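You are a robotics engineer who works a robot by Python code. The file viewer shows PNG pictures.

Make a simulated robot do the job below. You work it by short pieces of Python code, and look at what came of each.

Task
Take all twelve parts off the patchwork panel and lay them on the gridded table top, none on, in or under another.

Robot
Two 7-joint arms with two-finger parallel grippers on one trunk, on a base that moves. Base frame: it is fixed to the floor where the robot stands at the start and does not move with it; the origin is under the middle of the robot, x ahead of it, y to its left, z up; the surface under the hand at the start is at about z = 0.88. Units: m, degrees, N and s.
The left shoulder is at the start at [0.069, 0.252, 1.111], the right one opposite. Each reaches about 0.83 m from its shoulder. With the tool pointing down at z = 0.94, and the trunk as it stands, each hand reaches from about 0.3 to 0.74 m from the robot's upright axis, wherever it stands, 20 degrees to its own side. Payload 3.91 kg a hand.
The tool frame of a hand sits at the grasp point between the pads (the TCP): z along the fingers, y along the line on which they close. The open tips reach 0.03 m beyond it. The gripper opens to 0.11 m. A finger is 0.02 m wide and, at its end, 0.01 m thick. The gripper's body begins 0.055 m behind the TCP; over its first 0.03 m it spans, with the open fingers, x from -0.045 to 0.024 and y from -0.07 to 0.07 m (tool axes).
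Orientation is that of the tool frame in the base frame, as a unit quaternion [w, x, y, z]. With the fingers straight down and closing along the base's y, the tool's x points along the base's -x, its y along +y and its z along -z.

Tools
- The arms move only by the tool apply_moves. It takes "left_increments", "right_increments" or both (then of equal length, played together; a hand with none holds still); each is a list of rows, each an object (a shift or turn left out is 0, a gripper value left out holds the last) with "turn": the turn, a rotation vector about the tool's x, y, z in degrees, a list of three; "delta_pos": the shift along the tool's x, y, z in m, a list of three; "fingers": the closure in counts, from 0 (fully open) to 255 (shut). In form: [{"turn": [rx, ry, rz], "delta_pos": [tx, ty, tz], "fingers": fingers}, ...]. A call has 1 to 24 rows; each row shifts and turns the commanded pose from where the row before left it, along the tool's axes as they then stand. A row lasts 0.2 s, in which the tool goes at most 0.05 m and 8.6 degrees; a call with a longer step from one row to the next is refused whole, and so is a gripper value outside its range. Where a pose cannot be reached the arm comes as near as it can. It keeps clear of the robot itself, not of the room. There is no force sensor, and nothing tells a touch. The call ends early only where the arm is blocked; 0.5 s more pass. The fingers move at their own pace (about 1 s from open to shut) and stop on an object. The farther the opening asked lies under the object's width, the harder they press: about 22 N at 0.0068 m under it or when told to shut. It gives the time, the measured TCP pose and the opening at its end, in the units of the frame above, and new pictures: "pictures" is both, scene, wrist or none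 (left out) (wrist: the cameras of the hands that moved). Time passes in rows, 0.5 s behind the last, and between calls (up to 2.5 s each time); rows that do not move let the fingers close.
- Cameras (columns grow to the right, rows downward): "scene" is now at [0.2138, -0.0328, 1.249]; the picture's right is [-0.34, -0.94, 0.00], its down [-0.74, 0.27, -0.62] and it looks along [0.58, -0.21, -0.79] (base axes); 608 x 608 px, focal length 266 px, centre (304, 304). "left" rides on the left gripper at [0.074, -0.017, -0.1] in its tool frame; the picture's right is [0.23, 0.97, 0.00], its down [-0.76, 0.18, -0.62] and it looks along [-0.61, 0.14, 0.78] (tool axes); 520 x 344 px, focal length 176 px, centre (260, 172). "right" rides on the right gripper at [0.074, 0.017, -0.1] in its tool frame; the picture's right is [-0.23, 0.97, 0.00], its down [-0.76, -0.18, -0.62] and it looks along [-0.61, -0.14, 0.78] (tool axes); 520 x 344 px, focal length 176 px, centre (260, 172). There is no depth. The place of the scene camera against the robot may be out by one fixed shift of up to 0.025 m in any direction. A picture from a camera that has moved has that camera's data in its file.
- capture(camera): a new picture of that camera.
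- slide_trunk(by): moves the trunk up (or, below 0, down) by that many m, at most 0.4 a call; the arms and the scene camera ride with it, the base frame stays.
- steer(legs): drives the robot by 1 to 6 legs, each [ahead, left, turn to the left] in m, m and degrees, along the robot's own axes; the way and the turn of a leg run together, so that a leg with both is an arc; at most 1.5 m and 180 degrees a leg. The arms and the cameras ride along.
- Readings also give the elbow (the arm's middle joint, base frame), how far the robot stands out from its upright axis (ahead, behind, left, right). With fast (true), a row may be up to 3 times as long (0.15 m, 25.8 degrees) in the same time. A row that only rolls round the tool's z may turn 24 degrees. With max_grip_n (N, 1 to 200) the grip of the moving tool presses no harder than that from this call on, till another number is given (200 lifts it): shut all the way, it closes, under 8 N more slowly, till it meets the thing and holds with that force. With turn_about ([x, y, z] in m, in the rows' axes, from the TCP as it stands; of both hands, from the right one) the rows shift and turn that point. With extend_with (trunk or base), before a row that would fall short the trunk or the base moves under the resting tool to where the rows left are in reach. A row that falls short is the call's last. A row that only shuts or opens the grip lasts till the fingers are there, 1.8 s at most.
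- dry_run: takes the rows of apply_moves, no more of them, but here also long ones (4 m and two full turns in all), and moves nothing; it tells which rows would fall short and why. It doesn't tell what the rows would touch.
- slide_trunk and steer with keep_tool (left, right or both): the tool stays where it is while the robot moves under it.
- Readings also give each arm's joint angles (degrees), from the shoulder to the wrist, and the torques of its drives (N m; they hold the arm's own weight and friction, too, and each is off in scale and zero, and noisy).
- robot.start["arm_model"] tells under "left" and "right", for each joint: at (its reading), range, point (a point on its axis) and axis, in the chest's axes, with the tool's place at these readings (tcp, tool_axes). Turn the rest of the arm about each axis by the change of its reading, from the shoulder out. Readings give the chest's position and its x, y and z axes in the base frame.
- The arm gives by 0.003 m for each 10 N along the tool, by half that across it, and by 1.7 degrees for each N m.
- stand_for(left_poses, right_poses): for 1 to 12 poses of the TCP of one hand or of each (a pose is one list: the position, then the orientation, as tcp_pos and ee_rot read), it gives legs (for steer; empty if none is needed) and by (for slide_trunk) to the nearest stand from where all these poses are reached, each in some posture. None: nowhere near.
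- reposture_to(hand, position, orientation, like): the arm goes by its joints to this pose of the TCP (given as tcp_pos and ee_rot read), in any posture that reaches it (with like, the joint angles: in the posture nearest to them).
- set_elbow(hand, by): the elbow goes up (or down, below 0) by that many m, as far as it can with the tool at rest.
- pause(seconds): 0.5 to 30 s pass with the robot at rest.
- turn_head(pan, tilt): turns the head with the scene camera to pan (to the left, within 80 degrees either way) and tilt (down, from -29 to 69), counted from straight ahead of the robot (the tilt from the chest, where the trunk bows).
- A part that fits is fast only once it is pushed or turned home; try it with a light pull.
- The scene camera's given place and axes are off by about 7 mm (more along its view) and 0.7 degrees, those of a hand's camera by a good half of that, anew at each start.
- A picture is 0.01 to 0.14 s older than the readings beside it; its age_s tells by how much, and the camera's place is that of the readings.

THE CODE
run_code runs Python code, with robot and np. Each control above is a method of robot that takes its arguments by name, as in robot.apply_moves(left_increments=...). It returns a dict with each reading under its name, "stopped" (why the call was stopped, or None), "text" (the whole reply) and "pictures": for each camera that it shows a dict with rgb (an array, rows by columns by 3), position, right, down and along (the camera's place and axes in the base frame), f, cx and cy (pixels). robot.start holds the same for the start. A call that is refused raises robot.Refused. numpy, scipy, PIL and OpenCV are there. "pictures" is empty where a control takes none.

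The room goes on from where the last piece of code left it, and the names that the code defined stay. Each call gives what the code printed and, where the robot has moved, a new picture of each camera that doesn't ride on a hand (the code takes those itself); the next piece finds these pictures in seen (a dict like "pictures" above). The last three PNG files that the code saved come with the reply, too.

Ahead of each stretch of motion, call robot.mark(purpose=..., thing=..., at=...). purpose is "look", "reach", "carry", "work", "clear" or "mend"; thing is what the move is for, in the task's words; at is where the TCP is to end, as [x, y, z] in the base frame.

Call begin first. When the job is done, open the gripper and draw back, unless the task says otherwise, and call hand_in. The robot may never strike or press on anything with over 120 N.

Request:
begin()

```text
The code runs in /workdir/runs/start0.
clock: 0.0
left_tcp_pos: [0.3785, 0.2073, 1.1155]
left_ee_rot: [0.0, -0.001, 1.0, -0.001]
left_width: 0.11
left_joint angles: [136.4, 48.8, -72.7, 121.0, 116.9, -109.0, 78.7]
left_joint torques: [13.72, -1.42, 5.91, -2.8, -0.06, -0.05, -0.09]
left_elbow: [0.2933, 0.4831, 1.1918]
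right_tcp_pos: [0.3995, -0.1653, 1.1425]
right_ee_rot: [0.001, 0.0, 1.0, 0.001]
right_width: 0.11
right_joint angles: [132.9, 37.3, -65.3, 112.1, -65.2, 115.2, -97.0]
right_joint torques: [14.84, -0.9, 6.47, -2.95, 0.01, 0.05, -0.11]
right_elbow: [0.3366, -0.4337, 1.1919]
trunk travel left (down, up): [-0.375, 0.139]
robot x, y, heading: [-0.0011, 0.0014, 0.1]
stands out: [0.448, 0.3, 0.555, 0.505]
chest position: [0.0517, 0.0004, 1.1206]
chest axes: [[0.8749, 0.0, -0.4843], [0.0, 1.0, 0.0], [0.4843, 0.0, 0.8749]]
head pan, tilt: [-20.0, 52.0]
at 0 s; pictures: scene
```

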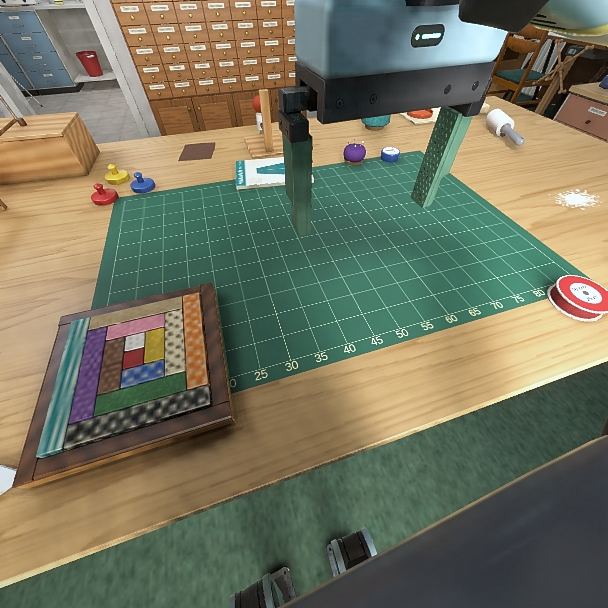

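```python
import numpy as np, cv2
from PIL import Image
print({k:v for k,v in robot.start.items() if k not in('pictures','text')})
P={}
for c in ['scene','left','right']:
    r=robot.capture(camera=c)
    print(r.keys())
    p=r['pictures'][c]
    P[c]=p
    print({k:v for k,v in p.items() if k!='rgb'})
def save(p,name,scale=2,box=None):
    im=p['rgb'] if isinstance(p,dict) else p
    if box: im=im[box[1]:box[3],box[0]:box[2]]
    im=cv2.resize(im,None,fx=scale,fy=scale,interpolation=cv2.INTER_CUBIC)
    Image.fromarray(im).save(name)
save(P['scene'],'s.png',4,(0,260,280,510))
save(P['left'],'l.png',2); save(P['right'],'r.png',2)
```

```text
{'stopped': None, 'clock': 0.0, 'left_tcp_pos': [0.3785, 0.2073, 1.1155], 'left_ee_rot': [0.0, -0.001, 1.0, -0.001], 'left_width': 0.11, 'left_joint angles': [136.4, 48.8, -72.7, 121.0, 116.9, -109.0, 78.7], 'left_joint torques': [13.72, -1.42, 5.91, -2.8, -0.06, -0.05, -0.09], 'left_elbow': [0.2933, 0.4831, 1.1918], 'right_tcp_pos': [0.3995, -0.1653, 1.1425], 'right_ee_rot': [0.001, 0.0, 1.0, 0.001], 'right_width': 0.11, 'right_joint angles': [132.9, 37.3, -65.3, 112.1, -65.2, 115.2, -97.0], 'right_joint torques': [14.84, -0.9, 6.47, -2.95, 0.01, 0.05, -0.11], 'right_elbow': [0.3366, -0.4337, 1.1919], 'trunk travel left (down, up)': [-0.375, 0.139], 'robot x, y, heading': [-0.0011, 0.0014, 0.1], 'stands out': [0.448, 0.3, 0.555, 0.505], 'chest position': [0.0517, 0.0004, 1.1206], 'chest axes': [[0.8749, 0.0, -0.4843], [0.0, 1.0, 0.0], [0.4843, 0.0, 0.8749]], 'head pan, tilt': [-20.0, 52.0], 'arm_model': {'left': {'at': [136.45, 48.81, -72.69, 121.0, 116.85, -108.99, 78.65], 'range': [[-66.0, 170.0], [-23.0, 147.0], [-147.0, 147.0], [2.0, 144.0], [-164.0, 164.0], [-115.0, 115.0], [-172.0, 172.0]], 'point': [[0.02, 0.182, 0.0], [0.02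, 0.252, 0.0], [0.0653, 0.3271, 0.0476], [0.1794, 0.4836, 0.1806], [0.196, 0.4021, 0.2411], [0.1972, 0.2086, 0.3197], [0.2238, 0.2086, 0.2716]], 'axis': [[0.0, -1.0, 0.0], [-0.7247, 0.0, 0.689], [-0.4538, -0.7525, -0.4773], [0.8462, -0.196, -0.4955], [-0.0058, 0.9265, -0.3763], [-0.8576, -0.1981, -0.4746], [-0.4844, 0.001, 0.8748]], 'slides': [False, False, False, False, False, False, False], 'tcp': [0.2892, 0.2084, 0.1535], 'tool_axes': [[-0.8748, -0.0014, -0.4844], [-0.0007, 1.0, -0.0015], [0.4844, -0.001, -0.8748]]}, 'right': {'at': [132.85, 37.26, -65.3, 112.09, -65.2, 115.16, -96.98], 'range': [[-66.0, 170.0], [-23.0, 147.0], [-147.0, 147.0], [2.0, 144.0], [-164.0, 164.0], [-115.0, 115.0], [-172.0, 172.0]], 'point': [[0.02, -0.182, 0.0], [0.02, -0.252, 0.0], [0.0783, -0.3125, 0.054], [0.2177, -0.4318, 0.2005], [0.2246, -0.3523, 0.2652], [0.2018, -0.1647, 0.3544], [0.2284, -0.1647, 0.3063]], 'axis': [[0.0, -1.0, 0.0], [0.6801, 0.0, -0.7331], [0.5834, -0.6055, 0.5413], [-0.8034, -0.3326, 0.494], [-0.1091, 0.8977, 0.427], [-0.8684, 0.123, -0.4804], [0.4842, 0.0013, -0.8749]], 'slides': [False, False, False, False, False, False, False], 'tcp': [0.2938, -0.1645, 0.1882], 'tool_axes': [[-0.8749, 0.0015, -0.4842], [0.0007, 1.0, 0.0019], [0.4842, 0.0013, -0.8749]]}}}
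dict_keys(['stopped', 'text', 'taken', 'pictures'])
{'position': array([ 0.2138, -0.0328,  1.249 ]), 'right': array([-0.3423, -0.9396,  0.    ]), 'down': array([-0.74  ,  0.2696, -0.6162]), 'along': array([ 0.579 , -0.2109, -0.7876]), 'f': 266.1, 'cx': 304.0, 'cy': 304.0, 'age_s': 0.103}
dict_keys(['stopped', 'text', 'taken', 'pictures'])
{'position': array([0.3052, 0.1907, 1.2155]), 'right': array([-0.2292,  0.9733, -0.0022]), 'down': array([0.7611, 0.1806, 0.623 ]), 'along': array([ 0.6068,  0.1412, -0.7822]), 'f': 176.3, 'cx': 260.0, 'cy': 172.0, 'age_s': 0.122}
dict_keys(['stopped', 'text', 'taken', 'pictures'])
{'position': array([ 0.3257, -0.1466,  1.2421]), 'right': array([0.2296, 0.9733, 0.0014]), 'down': array([ 0.761 , -0.1804,  0.6232]), 'along': array([ 0.6067, -0.142 , -0.7821]), 'f': 176.3, 'cx': 260.0, 'cy': 172.0, 'age_s': 0.094}
at 0 s; pictures: s.png, l.png, r.png
```

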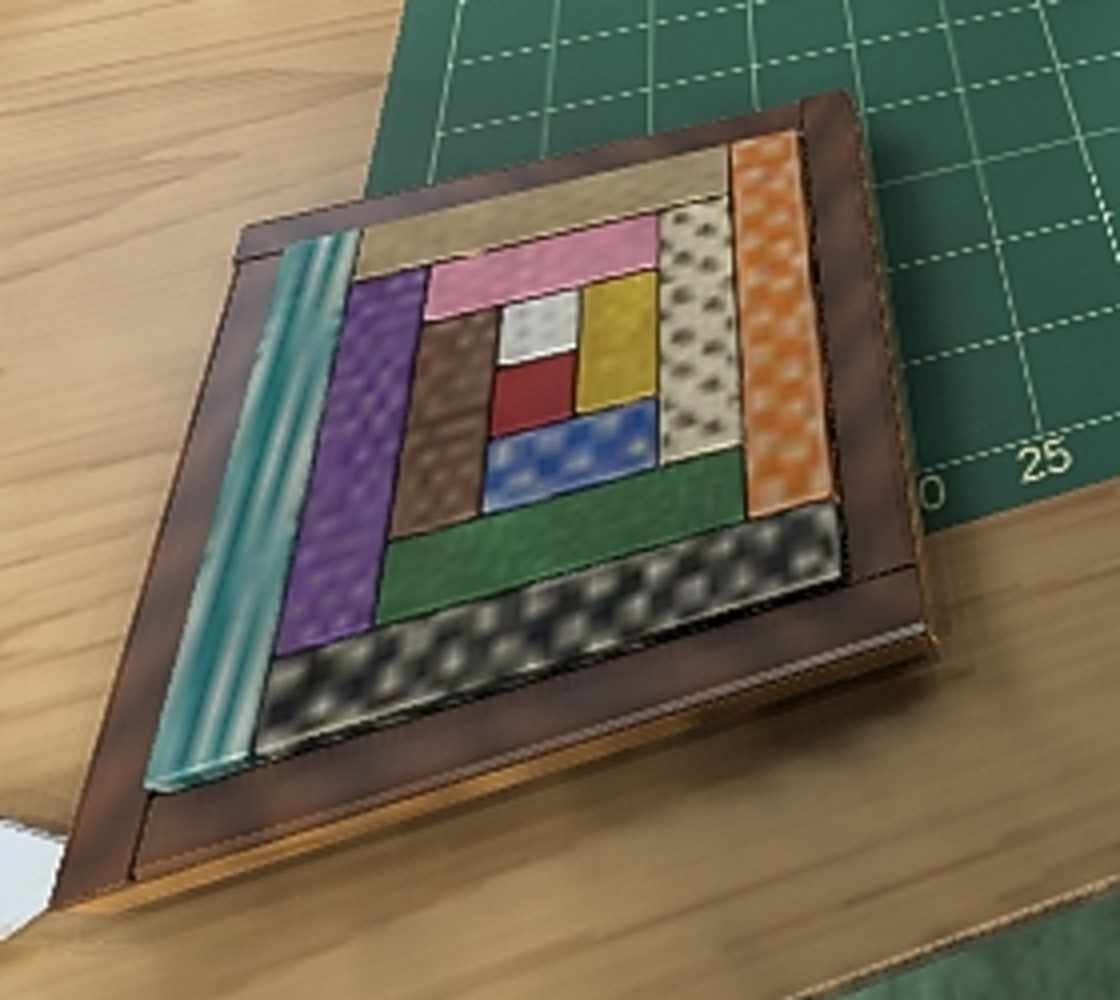

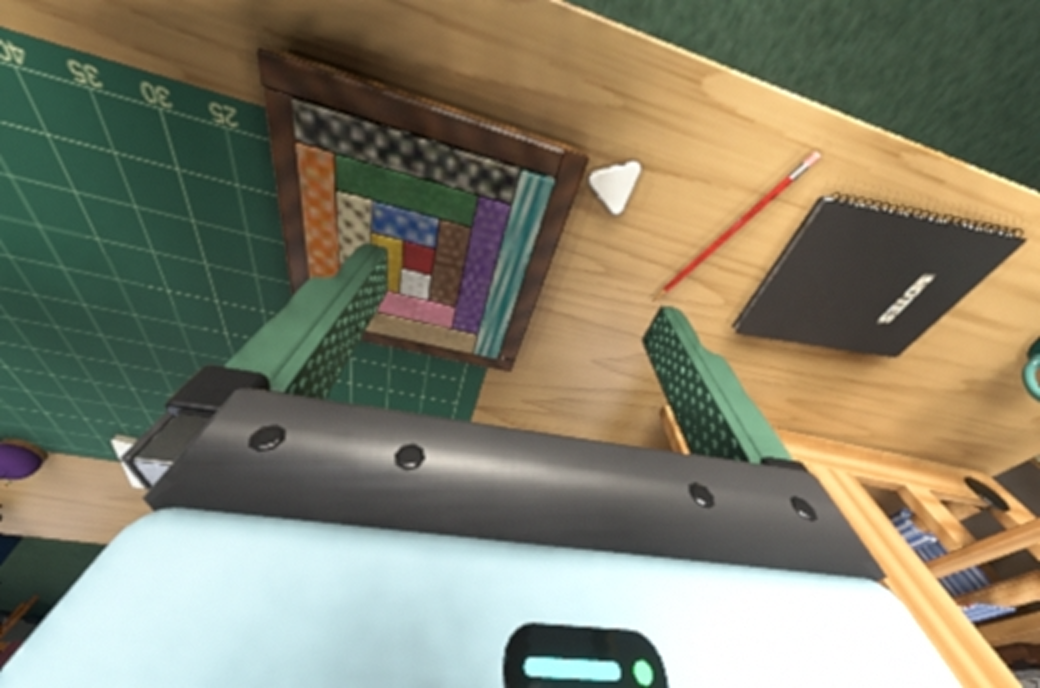

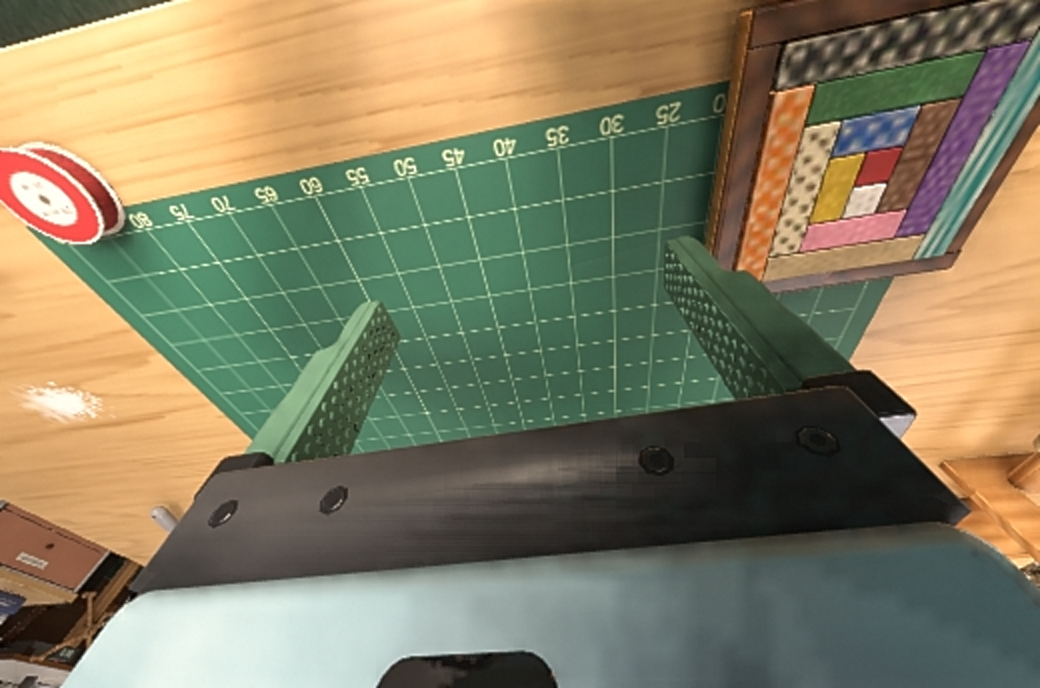

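```python
save(P['left'],'l.png',6,(120,10,310,195))
save(P['right'],'r.png',6,(340,0,520,160))
save(P['scene'],'s.png',2)
```

```text
at 0 s; pictures: l.png, r.png, s.png
```

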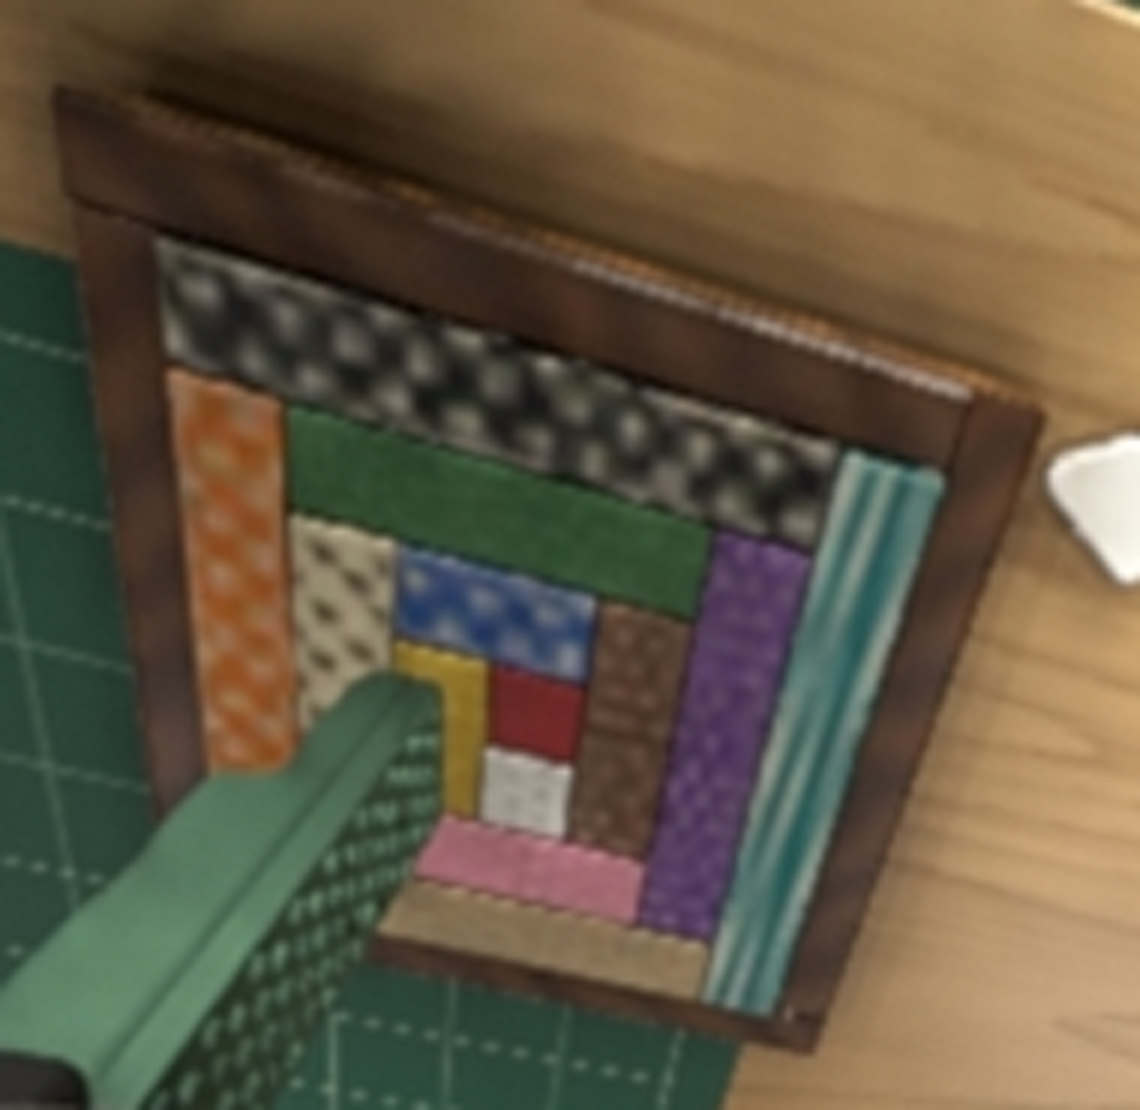

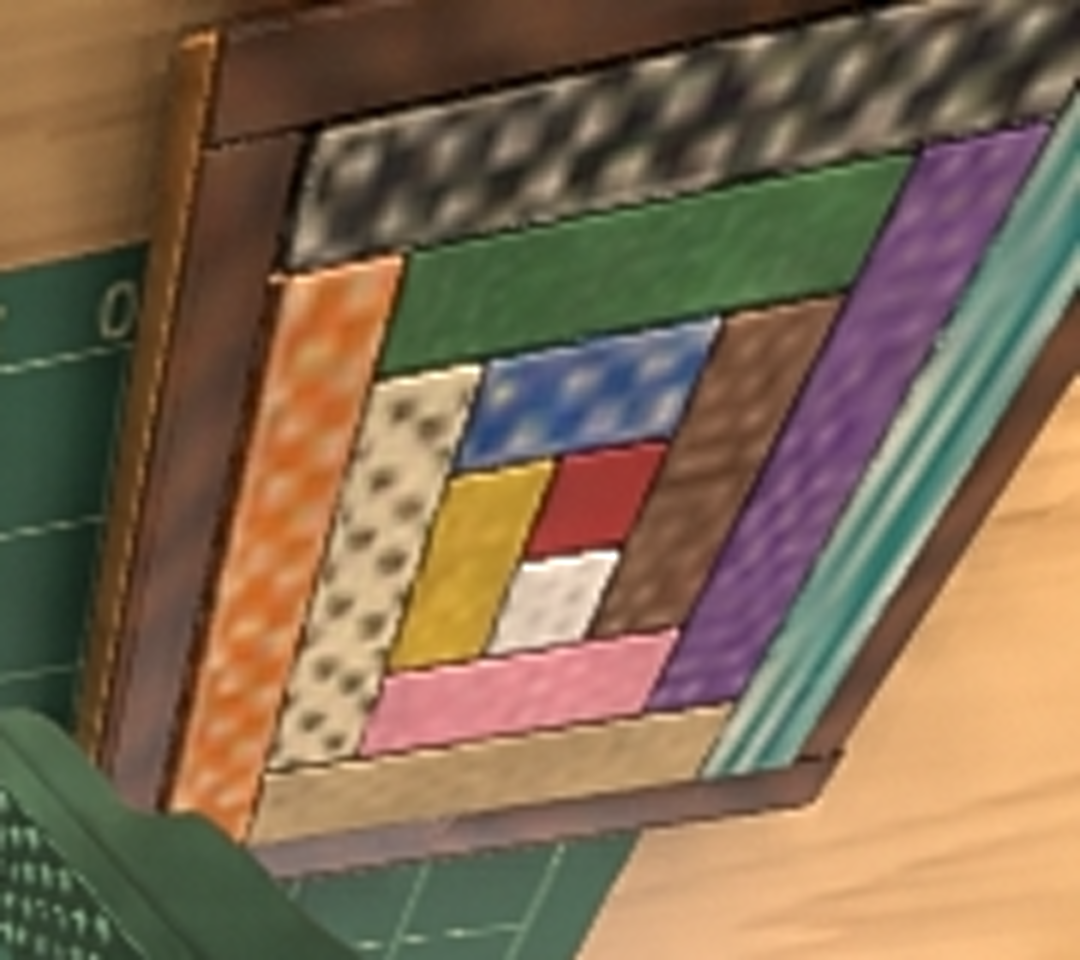

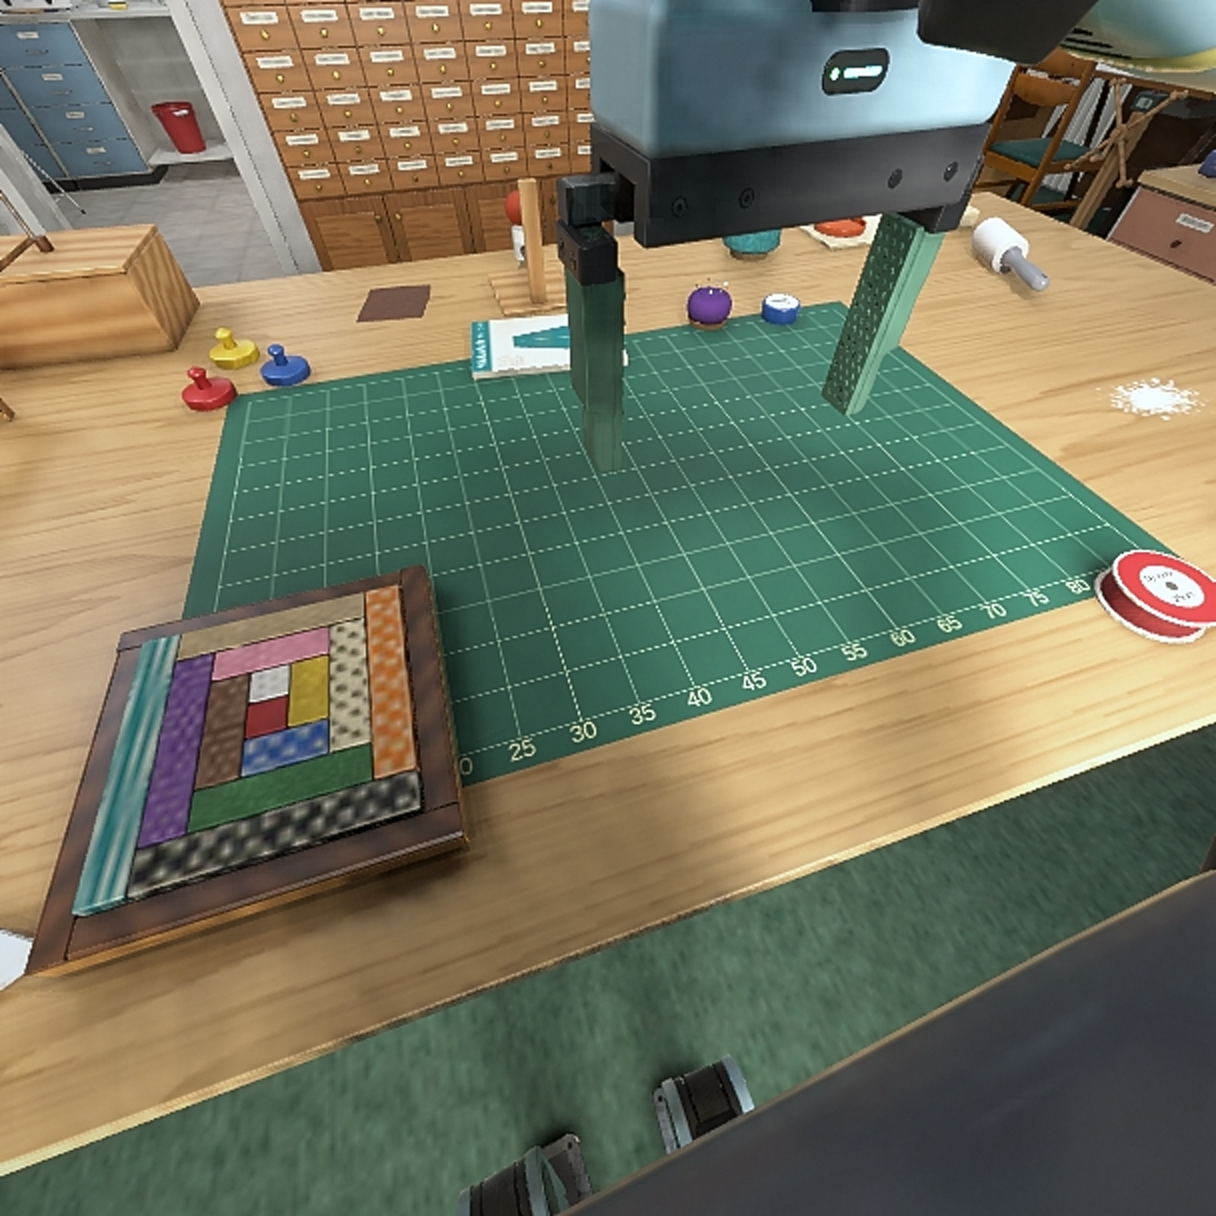

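```python
def ray(p,u,v):
    d=np.array(p['along'])+np.array(p['right'])*(u-p['cx'])/p['f']+np.array(p['down'])*(v-p['cy'])/p['f']
    return np.array(p['position']),d/np.linalg.norm(d)
def proj(p,X):
    d=np.array(X)-p['position']
    z=d@p['along']
    return np.stack([p['cx']+p['f']*(d@p['right'])/z,p['cy']+p['f']*(d@p['down'])/z],-1)
def onz(p,u,v,z):
    o,d=ray(p,u,v); return o+d*(z-o[2])/d[2]
def tri(obs):
    A=np.zeros((3,3));b=np.zeros(3)
    for p,u,v in obs:
        o,d=ray(p,u,v);M=np.eye(3)-np.outer(d,d);A+=M;b+=M@o
    X=np.linalg.solve(A,b)
    return X,[np.round(proj(p,X)-[u,v],1) for p,u,v in obs]
S=lambda u,v:(P['scene'],u/4,v/4+260)
L=lambda u,v:(P['left'],u/6+120,v/6+10)
R=lambda u,v:(P['right'],u/6+340,v/6)
pts={'A':[S(578,353),L(487,750),R(528,560)],
'B':[S(842,578),L(155,238),R(312,130)],
'C':[S(145,788),L(945,478)],
'D':[S(288,242),L(770,1015),R(798,760)],
'E':[S(796,130),R(168,812)],
'gbo':[S(746,520),L(285,402),R(407,255)],
'gpb':[S(374,625),L(712,532),R(920,150)],
'ptt':[S(355,281),L(712,942),R(733,705)],
'Fnr':[S(925,632),L(55,88),R(220,40)],
'Fnl':[S(52,905),L(1045,410)],
'Ffl':[S(243,226),L(812,1052),R(815,805)],
'25':[S(1045,460),(P['left'],223/2,115/2),(P['right'],668/2,113/2)],
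'30':[(P['scene'],583/2,731/2),(P['left'],156/2,95/2),(P['right'],612/2,123/2)],
'40':[(P['scene'],699/2,697/2),(P['left'],12/2,53/2),(P['right'],505/2,146/2)],
'60':[(P['scene'],902/2,637/2),(P['right'],312/2,187/2)],
}
for k,o in pts.items():
    X,e=tri(o);print(k,X.round(4),e)
    if len(o)==3: print('    LR',tri(o[1:])[0].round(4))
```

```text
A [0.4732 0.1192 0.9133] [array([-1.6, -5.3]), array([ 1.1, -2.4]), array([-1.3, -1.6])]
    LR [0.475  0.1185 0.9183]
B [0.3577 0.0393 0.9122] [array([ 0.1, -4.3]), array([ 1.2, -3.2]), array([-0.1, -0.5])]
    LR [0.3598 0.0384 0.9148]
C [0.3685 0.2366 0.9023] [array([ 1.5, -3.5]), array([ 1.2, -2. ])]
D [0.5607 0.2248 0.9145] [array([-2.1, -4.3]), array([ 0.6, -1.3]), array([-1.6, -1.7])]
    LR [0.5614 0.2237 0.9193]
E [0.5382 0.0309 0.916 ] [array([0.8, 0.7]), array([0.7, 0.5])]
gbo [0.3874 0.0663 0.9131] [array([-0.5, -4.6]), array([ 1.2, -2.3]), array([-0.6, -1.5])]
    LR [0.3895 0.0657 0.9164]
gpb [0.3931 0.1768 0.9139] [array([-1.9, -5.1]), array([ 1. , -2.4]), array([-2.3, -1.2])]
    LR [0.395  0.1759 0.919 ]
ptt [0.5356 0.1991 0.9112] [array([-1.1, -4.8]), array([ 0.9, -0.9]), array([-1.2, -2.5])]
    LR [0.5368 0.1977 0.9157]
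Fnr [0.3353 0.0187 0.9055] [array([ 0.2, -4.6]), array([ 1.4, -2.8]), array([ 0. , -1.4])]
    LR [0.3376 0.0177 0.908 ]
Fnl [0.3475 0.259  0.8953] [array([ 1.9, -3.6]), array([ 1.3, -1.9])]
Ffl [0.5834 0.2463 0.9076] [array([-0.8, -4.9]), array([ 0.9, -0.7]), array([-1.1, -2.7])]
    LR [0.5846 0.2444 0.9121]
25 [ 0.3869 -0.03    0.8827] [array([ 0.3, -3.6]), array([ 1.2, -2.5]), array([ 0.2, -0.5])]
    LR [ 0.3887 -0.031   0.8853]
30 [ 0.3844 -0.0765  0.8831] [array([ 0.9, -2.8]), array([ 1.1, -2.7]), array([0.7, 0.2])]
    LR [ 0.3858 -0.0778  0.8849]
40 [ 0.3812 -0.1713  0.8804] [array([ 1. , -2.4]), array([ 1. , -2.8]), array([1. , 0.5])]
    LR [ 0.3822 -0.1725  0.8823]
60 [ 0.3743 -0.3679  0.8681] [array([2.2, 0.2]), array([1.9, 0.6])]
at 0 s; pictures: none, as the robot has not moved
```

```python
robot.mark(purpose="look",thing="patchwork panel",at=[0.3785,0.2073,1.1155])
r=robot.turn_head(pan=15,tilt=55)
print(r['text'])
P['s2']=r['pictures']['scene']
print({k:v for k,v in P['s2'].items() if k!='rgb'})
c=proj(P['s2'],[0.46,0.13,0.91]);print(c)
u,v=c.astype(int)
save(P['s2'],'s.png',5,(u-120,v-100,u+120,v+120))
```

```text
clock: 1.4
left_tcp_pos: [0.3785, 0.2073, 1.1155]
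left_ee_rot: [0.0, -0.001, 1.0, -0.001]
left_width: 0.11
left_joint angles: [136.4, 48.8, -72.7, 121.0, 116.9, -109.0, 78.6]
left_joint torques: [13.82, -0.97, 6.1, -2.33, -0.04, -0.03, -0.02]
left_elbow: [0.2933, 0.4831, 1.1918]
right_tcp_pos: [0.3995, -0.1653, 1.1425]
right_ee_rot: [0.001, 0.0, 1.0, 0.001]
right_width: 0.11
right_joint angles: [132.9, 37.3, -65.3, 112.1, -65.2, 115.2, -97.0]
right_joint torques: [14.84, -1.19, 6.77, -2.98, 0.03, 0.08, -0.17]
right_elbow: [0.3366, -0.4337, 1.1919]
trunk travel left (down, up): [-0.375, 0.139]
robot x, y, heading: [-0.0011, 0.0014, 0.1]
stands out: [0.448, 0.3, 0.555, 0.505]
chest position: [0.0517, 0.0004, 1.1206]
chest axes: [[0.8749, 0.0, -0.4843], [0.0, 1.0, 0.0], [0.4843, 0.0, 0.8749]]
head pan, tilt: [15.0, 55.1]
{'position': array([0.2118, 0.0235, 1.2439]), 'right': array([ 0.259 , -0.9659,  0.    ]), 'down': array([-0.7921, -0.2124, -0.5723]), 'along': array([ 0.5528,  0.1482, -0.82  ]), 'f': 266.1, 'cx': 304.0, 'cy': 304.0, 'age_s': 0.116}
[279.94264456 286.4617433 ]
at 1 s; pictures: scene, s.png
```

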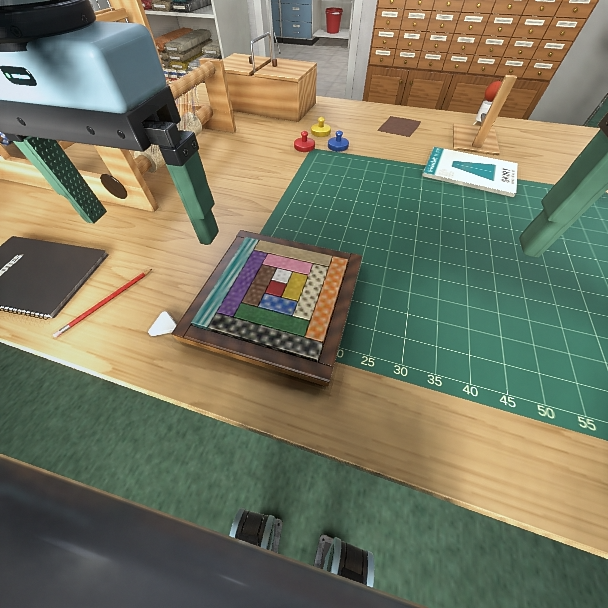

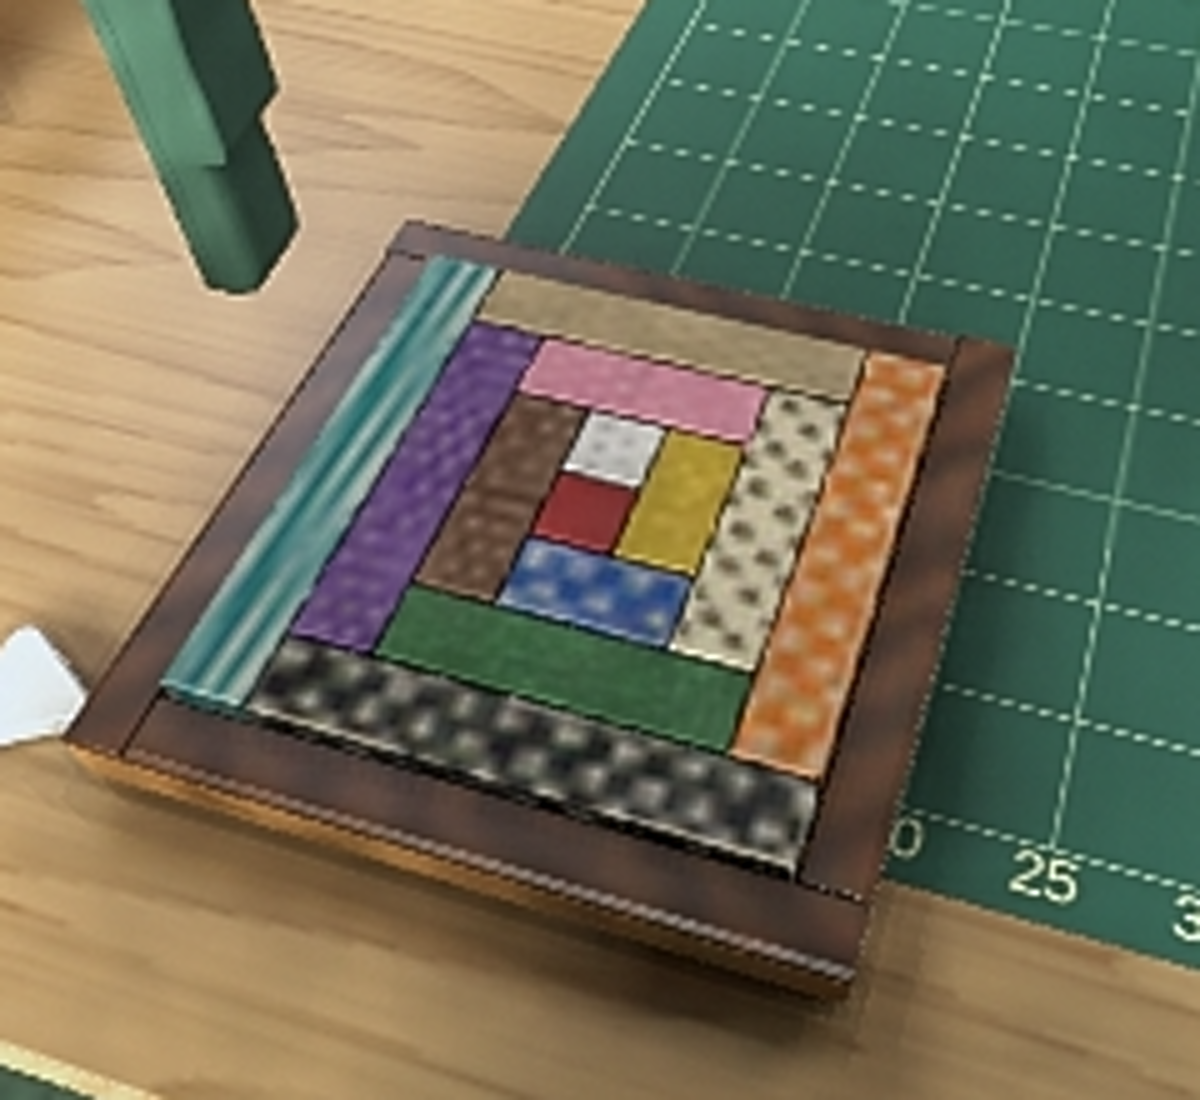

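```python
from scipy.spatial.transform import Rotation as Rot, Slerp
def q2R(q): return Rot.from_quat([q[1],q[2],q[3],q[0]])
def R2q(R):
    q=R.as_quat(); return [q[3],q[0],q[1],q[2]]
R0=Rot.from_matrix(np.diag([-1.,1,-1]))
def down(yaw): return Rot.from_euler('z',yaw,degrees=True)*R0
last=dict(r)
cmd={h:[np.array(r[h+'_tcp_pos']),q2R(r[h+'_ee_rot'])] for h in('left','right')}
views=[]
def rows_from(h,poses):
    p,Rr=cmd[h]; rows=[]
    for (p2,R2,f) in poses:
        row={'delta_pos':[float(x) for x in Rr.inv().apply(p2-p)],'turn':[float(x) for x in (Rr.inv()*R2).as_rotvec(degrees=True)]}
        if f is not None: row['fingers']=int(round(f))
        rows.append(row); p,Rr=p2,R2
    return rows
def seg(p,Ra,p2,Rb,f=None,step=0.04,ang=8.0,n=None,ease=True):
    p=np.array(p,float);p2=np.array(p2,float)
    d=np.linalg.norm(p2-p);a=np.degrees((Ra.inv()*Rb).magnitude())
    if n is None: n=max(1,int(np.ceil(max(d/step,a/ang)*(1.25 if ease else 1))))
    sl=Slerp([0,1],Rot.concatenate([Ra,Rb]));out=[]
    for i in range(1,n+1):
        t=i/n
        if ease: t=0.5*t+0.5*(3*t*t-2*t**3)
        out.append((p+(p2-p)*t,sl(min(t,1.0)),f))
    return out
def show(r,hands=('left','right')):
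    for h in hands:
        Rm=q2R(r[h+'_ee_rot'])
        print(h,r[h+'_tcp_pos'],'err mm',np.round((np.array(r[h+'_tcp_pos'])-cmd[h][0])*1000,1),'rot err',np.round((Rm*cmd[h][1].inv()).as_rotvec(degrees=True),1),'w',r[h+'_width'],'q',r[h+'_joint angles'],'tau',r[h+'_joint torques'])
    print('t',r['clock'],'stopped',r['stopped'],'chest',r['chest position'],'base',r['robot x, y, heading'])
def play(left=None,right=None,pictures=None,**kw):
    global last
    args={}
    if left is not None: args['left_increments']=rows_from('left',left)
    if right is not None: args['right_increments']=rows_from('right',right)
    if pictures: args['pictures']=pictures
    r=robot.apply_moves(**args,**kw); last=r
    if left is not None: cmd['left']=[left[-1][0],left[-1][1]]
    if right is not None: cmd['right']=[right[-1][0],right[-1][1]]
    show(r,[h for h,v in(('left',left),('right',right)) if v is not None])
    return r
def snap(c):
    p=robot.capture(camera=c)['pictures'][c]; p=dict(p); p['cam']=c
    if c!='scene': p['tcp']=np.array(last[c+'_tcp_pos']);p['R']=q2R(last[c+'_ee_rot']);p['w']=last[c+'_width']
    views.append(p); return p
tgt=np.array([0.37,0.225,0.985])
robot.mark(purpose="reach",thing="teal strip",at=tgt.tolist())
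r=play(left=seg(*cmd['left'],tgt,down(-3)))
p=snap('left');save(p,'l.png',3,(60,0,400,260))
```

```text
left [0.3715, 0.2261, 0.9837] err mm [ 1.5  1.1 -1.3] rot err [0.1 0.3 0. ] w 0.11 q [125.1, 57.2, -84.0, 133.2, 100.2, -96.0, 73.7] tau [12.3, 0.01, 6.23, -0.9, -0.17, 0.05, -0.09]
t 2.8 stopped None chest [0.0514, -0.0002, 1.1212] base [-0.0011, 0.0014, 0.1]
at 3 s; pictures: scene, l.png
```

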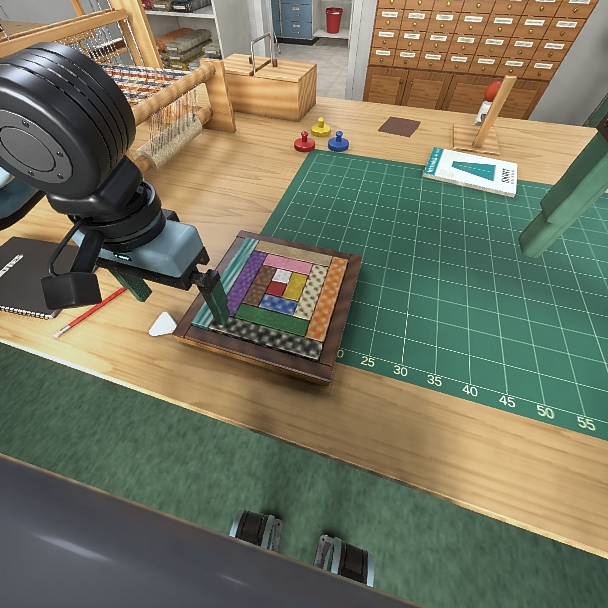

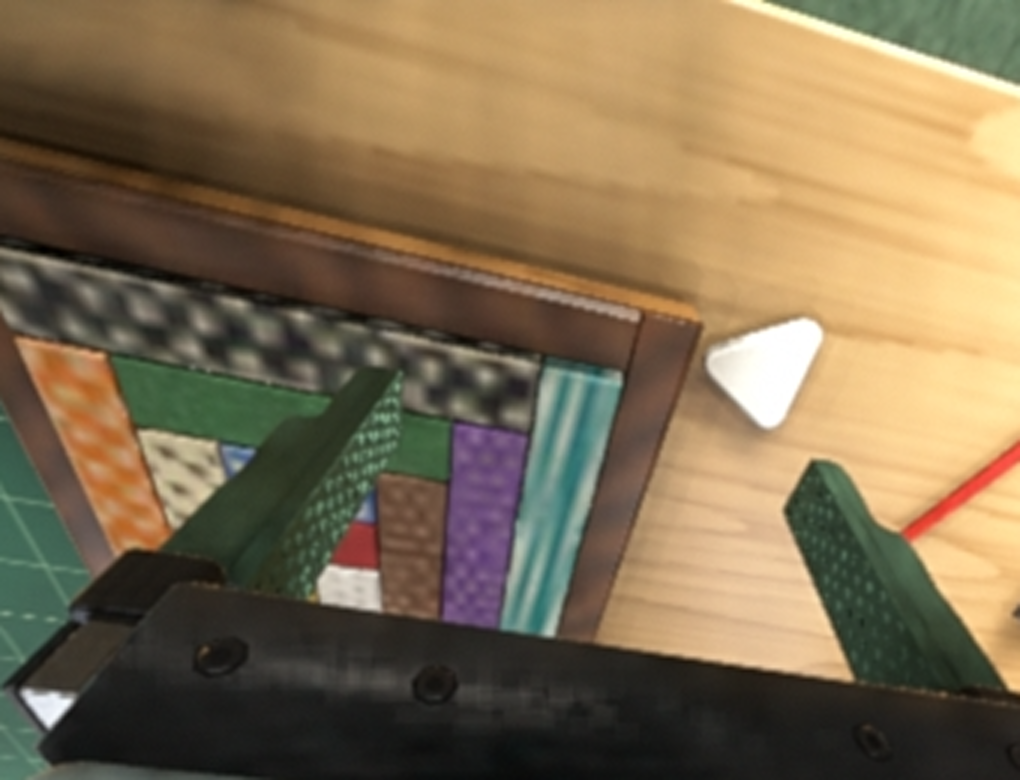

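```python
P['l2']=p
save(p,'l.png',10,(200,80,320,180))
save(p,'l2.png',8,(0,20,150,140))
s=snap('scene');P['s3']=s
save(s,'s.png',10,(160,290,280,390))
```

```text
at 3 s; pictures: l.png, l2.png, s.png
```

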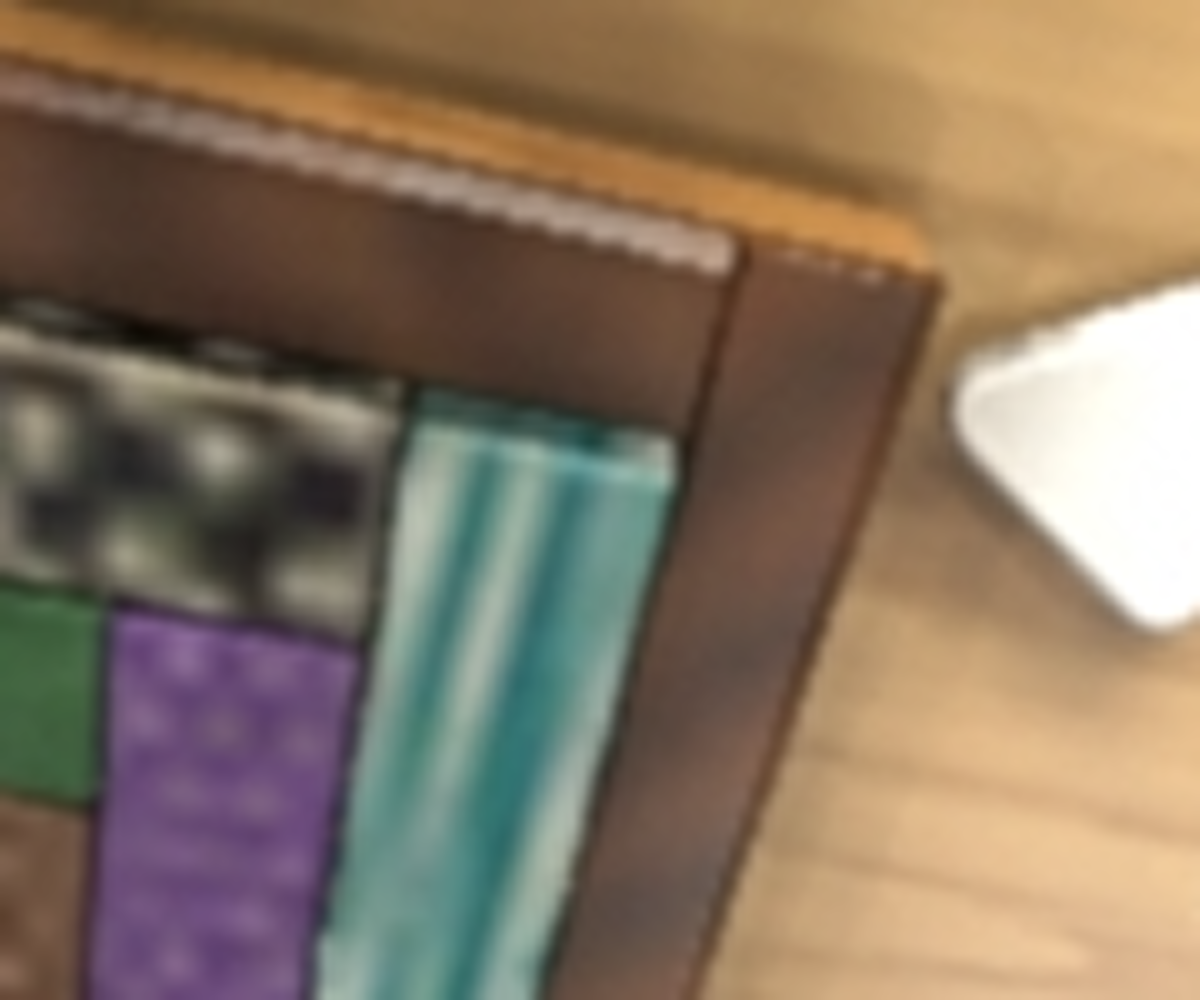

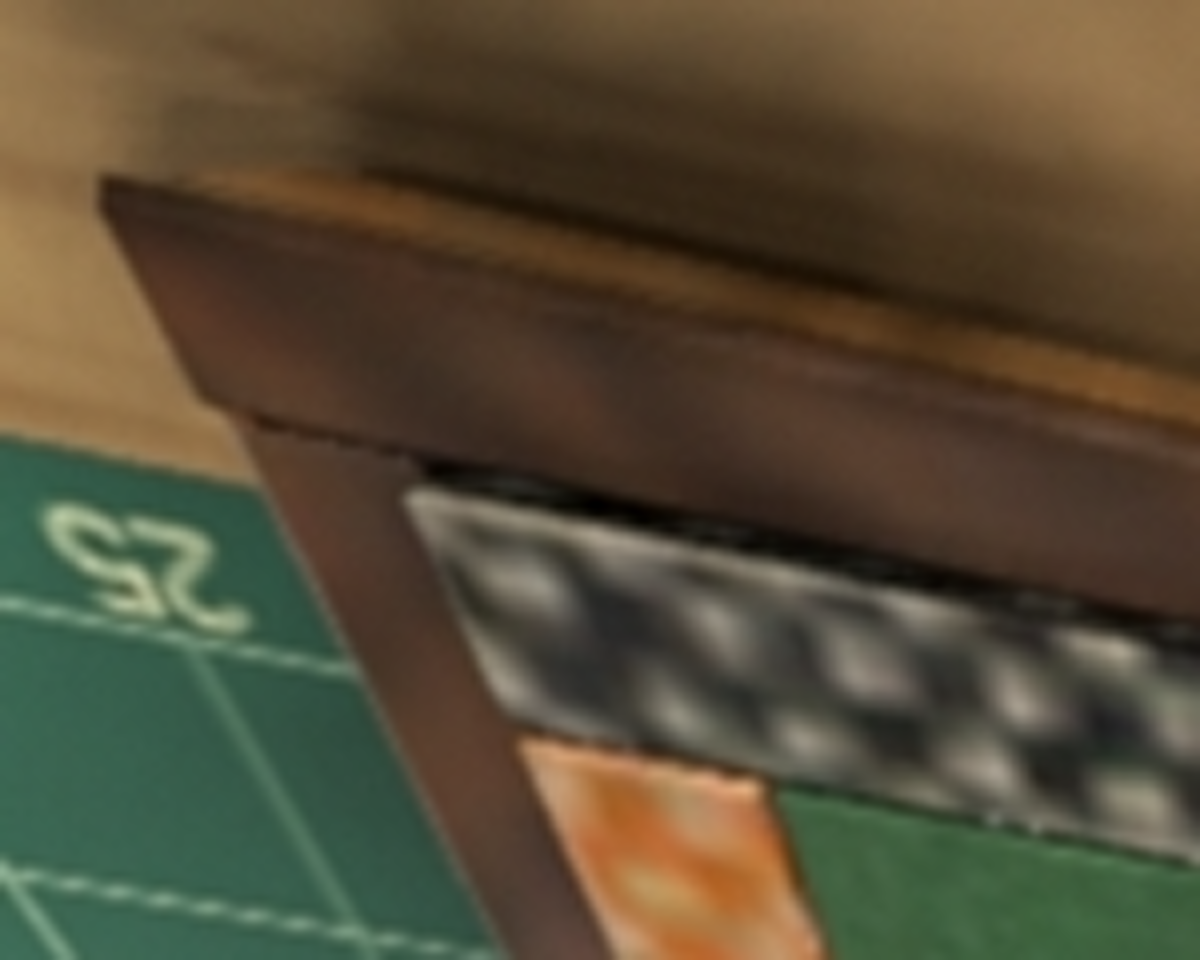

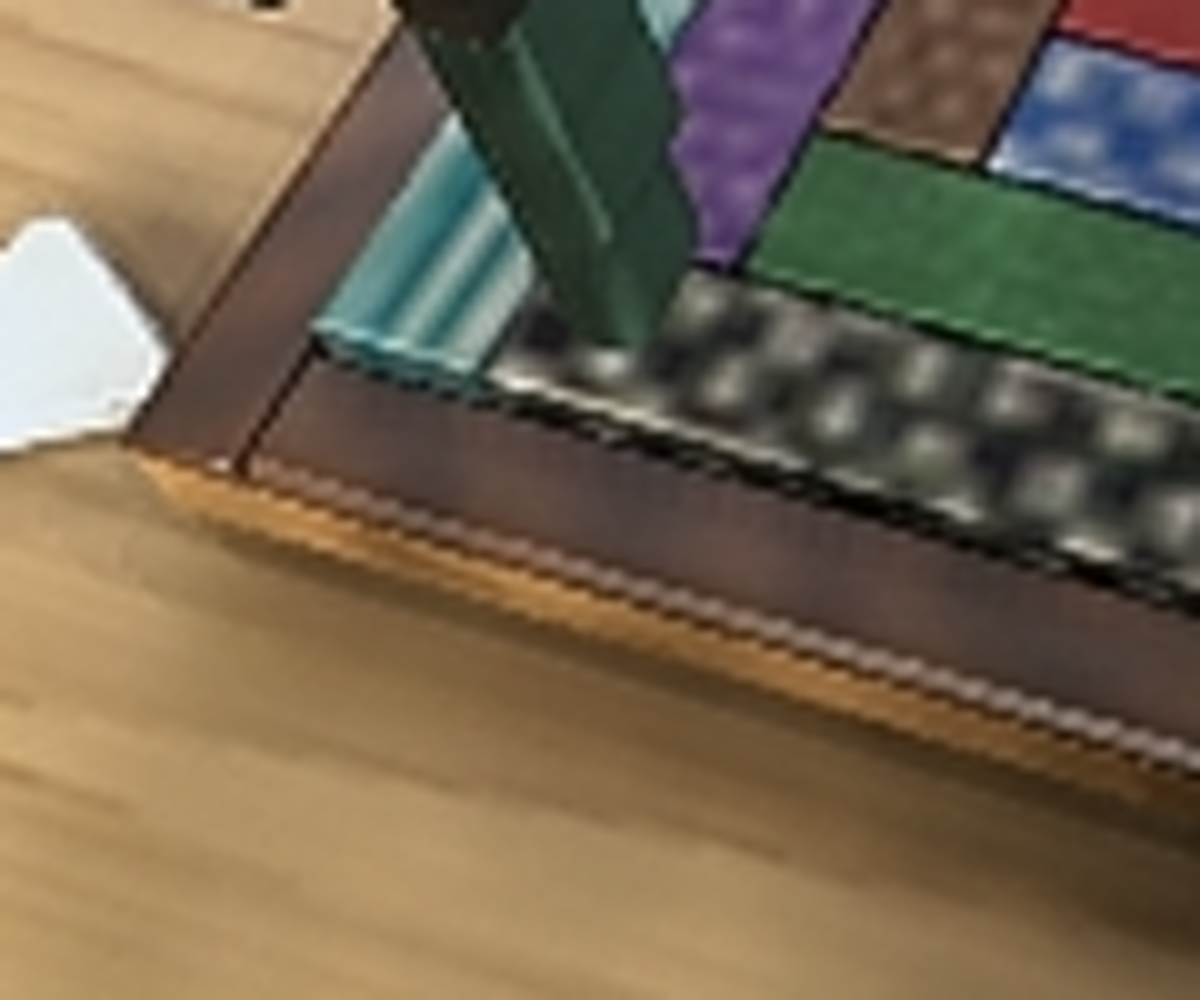

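```python
from scipy.optimize import least_squares
from scipy.ndimage import map_coordinates, gaussian_filter
for k,c in (('scene','scene'),('s2','scene'),('s3','scene'),('left','left'),('l2','left'),('right','right')): P[k]['cam']=c
pieces={'teal':(0,1,0,7),'black':(1,7,0,1),'orange':(6,7,1,7),'tan':(1,6,6,7),'purple':(1,2,1,6),'green':(2,6,1,2),'cream':(5,6,2,6),'pink':(2,5,5,6),'brown':(2,3,2,5),'blue':(3,5,2,3),'yellow':(4,5,3,5),'white':(3,4,4,5),'red':(3,4,3,4)}
def corr(p,e):
    # e: shift in camera axes (3) and rotvec in camera axes (3)
    M=np.stack([p['right'],p['down'],p['along']],1)
    U,_,Vt=np.linalg.svd(M);M=U@Vt
    q=dict(p); q['position']=p['position']+M@e[:3]
    M2=M@Rot.from_rotvec(e[3:]).as_matrix()
    q['right'],q['down'],q['along']=M2.T
    return q
def pan(g,a,b,dz=0):
    a=np.asarray(a,float)-3.5;b=np.asarray(b,float)-3.5
    c,s=np.cos(g[3]),np.sin(g[3])
    return np.stack([g[0]+g[4]*(b*c+a*s),g[1]+g[4]*(b*s-a*c),g[2]+dz+0*a],-1)
# hand picked junctions (a,b,u,v) continuous pixel coords (pixel edge origin)
obs={'scene':[(4,4,578/4,353/4+260),(7,0,842/4,578/4+260),(0,0,145/4,788/4+260),(0,7,288/4,242/4+260),(7,7,796/4,130/4+260),(6,1,746/4,520/4+260),(2,1,374/4,625/4+260),(1,6,355/4,281/4+260)],
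'left':[(4,4,487/6+120,750/6+10),(7,0,155/6+120,238/6+10),(0,0,945/6+120,478/6+10),(0,7,770/6+120,1015/6+10),(6,1,285/6+120,402/6+10),(2,1,712/6+120,532/6+10),(1,6,712/6+120,942/6+10)],
'right':[(4,4,528/6+340,560/6),(7,0,312/6+340,130/6),(0,7,798/6+340,760/6),(7,7,168/6+340,812/6),(6,1,407/6+340,255/6),(2,1,920/6+340,150/6),(1,6,733/6+340,705/6)],
's2':[(4,4,641/5+159,485/5+186),(7,0,797/5+159,866/5+186),(0,0,162/5+159,686/5+186),(0,7,434/5+159,257/5+186),(7,7,945/5+159,366/5+186),(6,1,729/5+159,752/5+186),(2,1,373/5+159,655/5+186),(1,6,473/5+159,320/5+186)],
'l2':[(0,0,268,128),(1,0,240.5,122.2),(1,1,236.3,144.8),(2,1,210.8,140),(7,0,405/8,490/8+20),(6,1,768/8,785/8+20),(2,2,447/3+60,481/3),(3,2,378/3+60,474/3),(3,4,380/3+60,568/3)]}
cams=['scene','left','right']
sig={'scene':[.012]*3+[np.radians(.6)]*3,'left':[.003]*3+[np.radians(.35)]*3,'right':[.003]*3+[np.radians(.35)]*3}
def unpack(x): return x[:5],{c:x[5+6*i:11+6*i] for i,c in enumerate(cams)}
def res(x):
    g,E=unpack(x);out=[]
    for k,o in obs.items():
        o=np.array(o);q=corr(P[k],E[P[k]['cam']])
        out.append(((proj(q,pan(g,o[:,0],o[:,1]))-o[:,2:])/0.5).ravel())
    for c in cams: out.append(E[c]/sig[c])
    return np.concatenate(out)
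x0=np.r_[0.46,0.13,0.915,-0.05,0.027,np.zeros(18)]
sol=least_squares(res,x0,x_scale=0.01);g,E=unpack(sol.x)
print(g,np.degrees(g[3]));print({c:(np.round(E[c][:3]*1000,1),np.round(np.degrees(E[c][3:]),2)) for c in cams});print(np.sqrt(np.mean(sol.fun**2)))
C=np.linalg.inv(sol.jac.T@sol.jac);print(np.sqrt(np.diag(C))[:5])
print(np.round(sol.fun[:-18]*.5,1))
def ortho(p,g,dz=0,lo=-2,hi=9,n=100,E_=None):
    q=corr(p,(E_ or E)[p['cam']])
    t=np.arange(int((hi-lo)*n))/n+lo+0.5/n
    A,B=np.meshgrid(t,t[::-1])
    uv=proj(q,pan(g,A,B,dz))-0.5
    return cv2.remap(p['rgb'],uv[...,0].astype('f4'),uv[...,1].astype('f4'),cv2.INTER_CUBIC)
ims=[ortho(P[k],g,n=50) for k in ('scene','s2','left','l2','right','s3')]
Image.fromarray(np.vstack([np.hstack(ims[:3]),np.hstack(ims[3:])])).save('o.png')
```

```text
[ 0.4603756   0.1328929   0.90603182 -0.05163229  0.02798356] -2.9583125395159806
{'scene': (array([ 3.2, -3.5, -1. ]), array([-0.35,  0.02,  0.62])), 'left': (array([ 3.5, -6.3,  3.6]), array([ 0.01, -0.17,  0.24])), 'right': (array([ 2.6,  2.6, -5.7]), array([-0.18, -1.07, -1.17]))}
1.7008803518003845
[0.00176927 0.00162726 0.00256215 0.00367238 0.00013418]
[ 0.2 -1.  -0.3 -0.7 -0.1 -0.2 -0.2  0.8  0.2 -0.3  0.1 -0.3  0.2  0.5
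 -0.5  0.9 -0.5 -0.8  0.1 -0.  -0.7  0.7 -0.1  0.1  0.  -0.   0.4 -0.8
 -0.1  0.  -1.4 -1.   1.9  0.5 -1.3 -0.3 -0.7  5.1  0.6 -1.  -0.7 -0.1
  1.1 -2.4  0.1  0.9 -0.3  0.4 -0.2 -0.5  0.4 -0.4  0.3  0.  -0.2  0.1
  0.1 -0.2  0.3  0.1 -0.5 -0.6  0.1 -0.6  0.4  0.6  0.2  0.4 -0.  -0.2
  0.7  0.1  0.7  0.8 -0.9 -1.2 -0.1  1.4]
at 3 s; pictures: o.png
```

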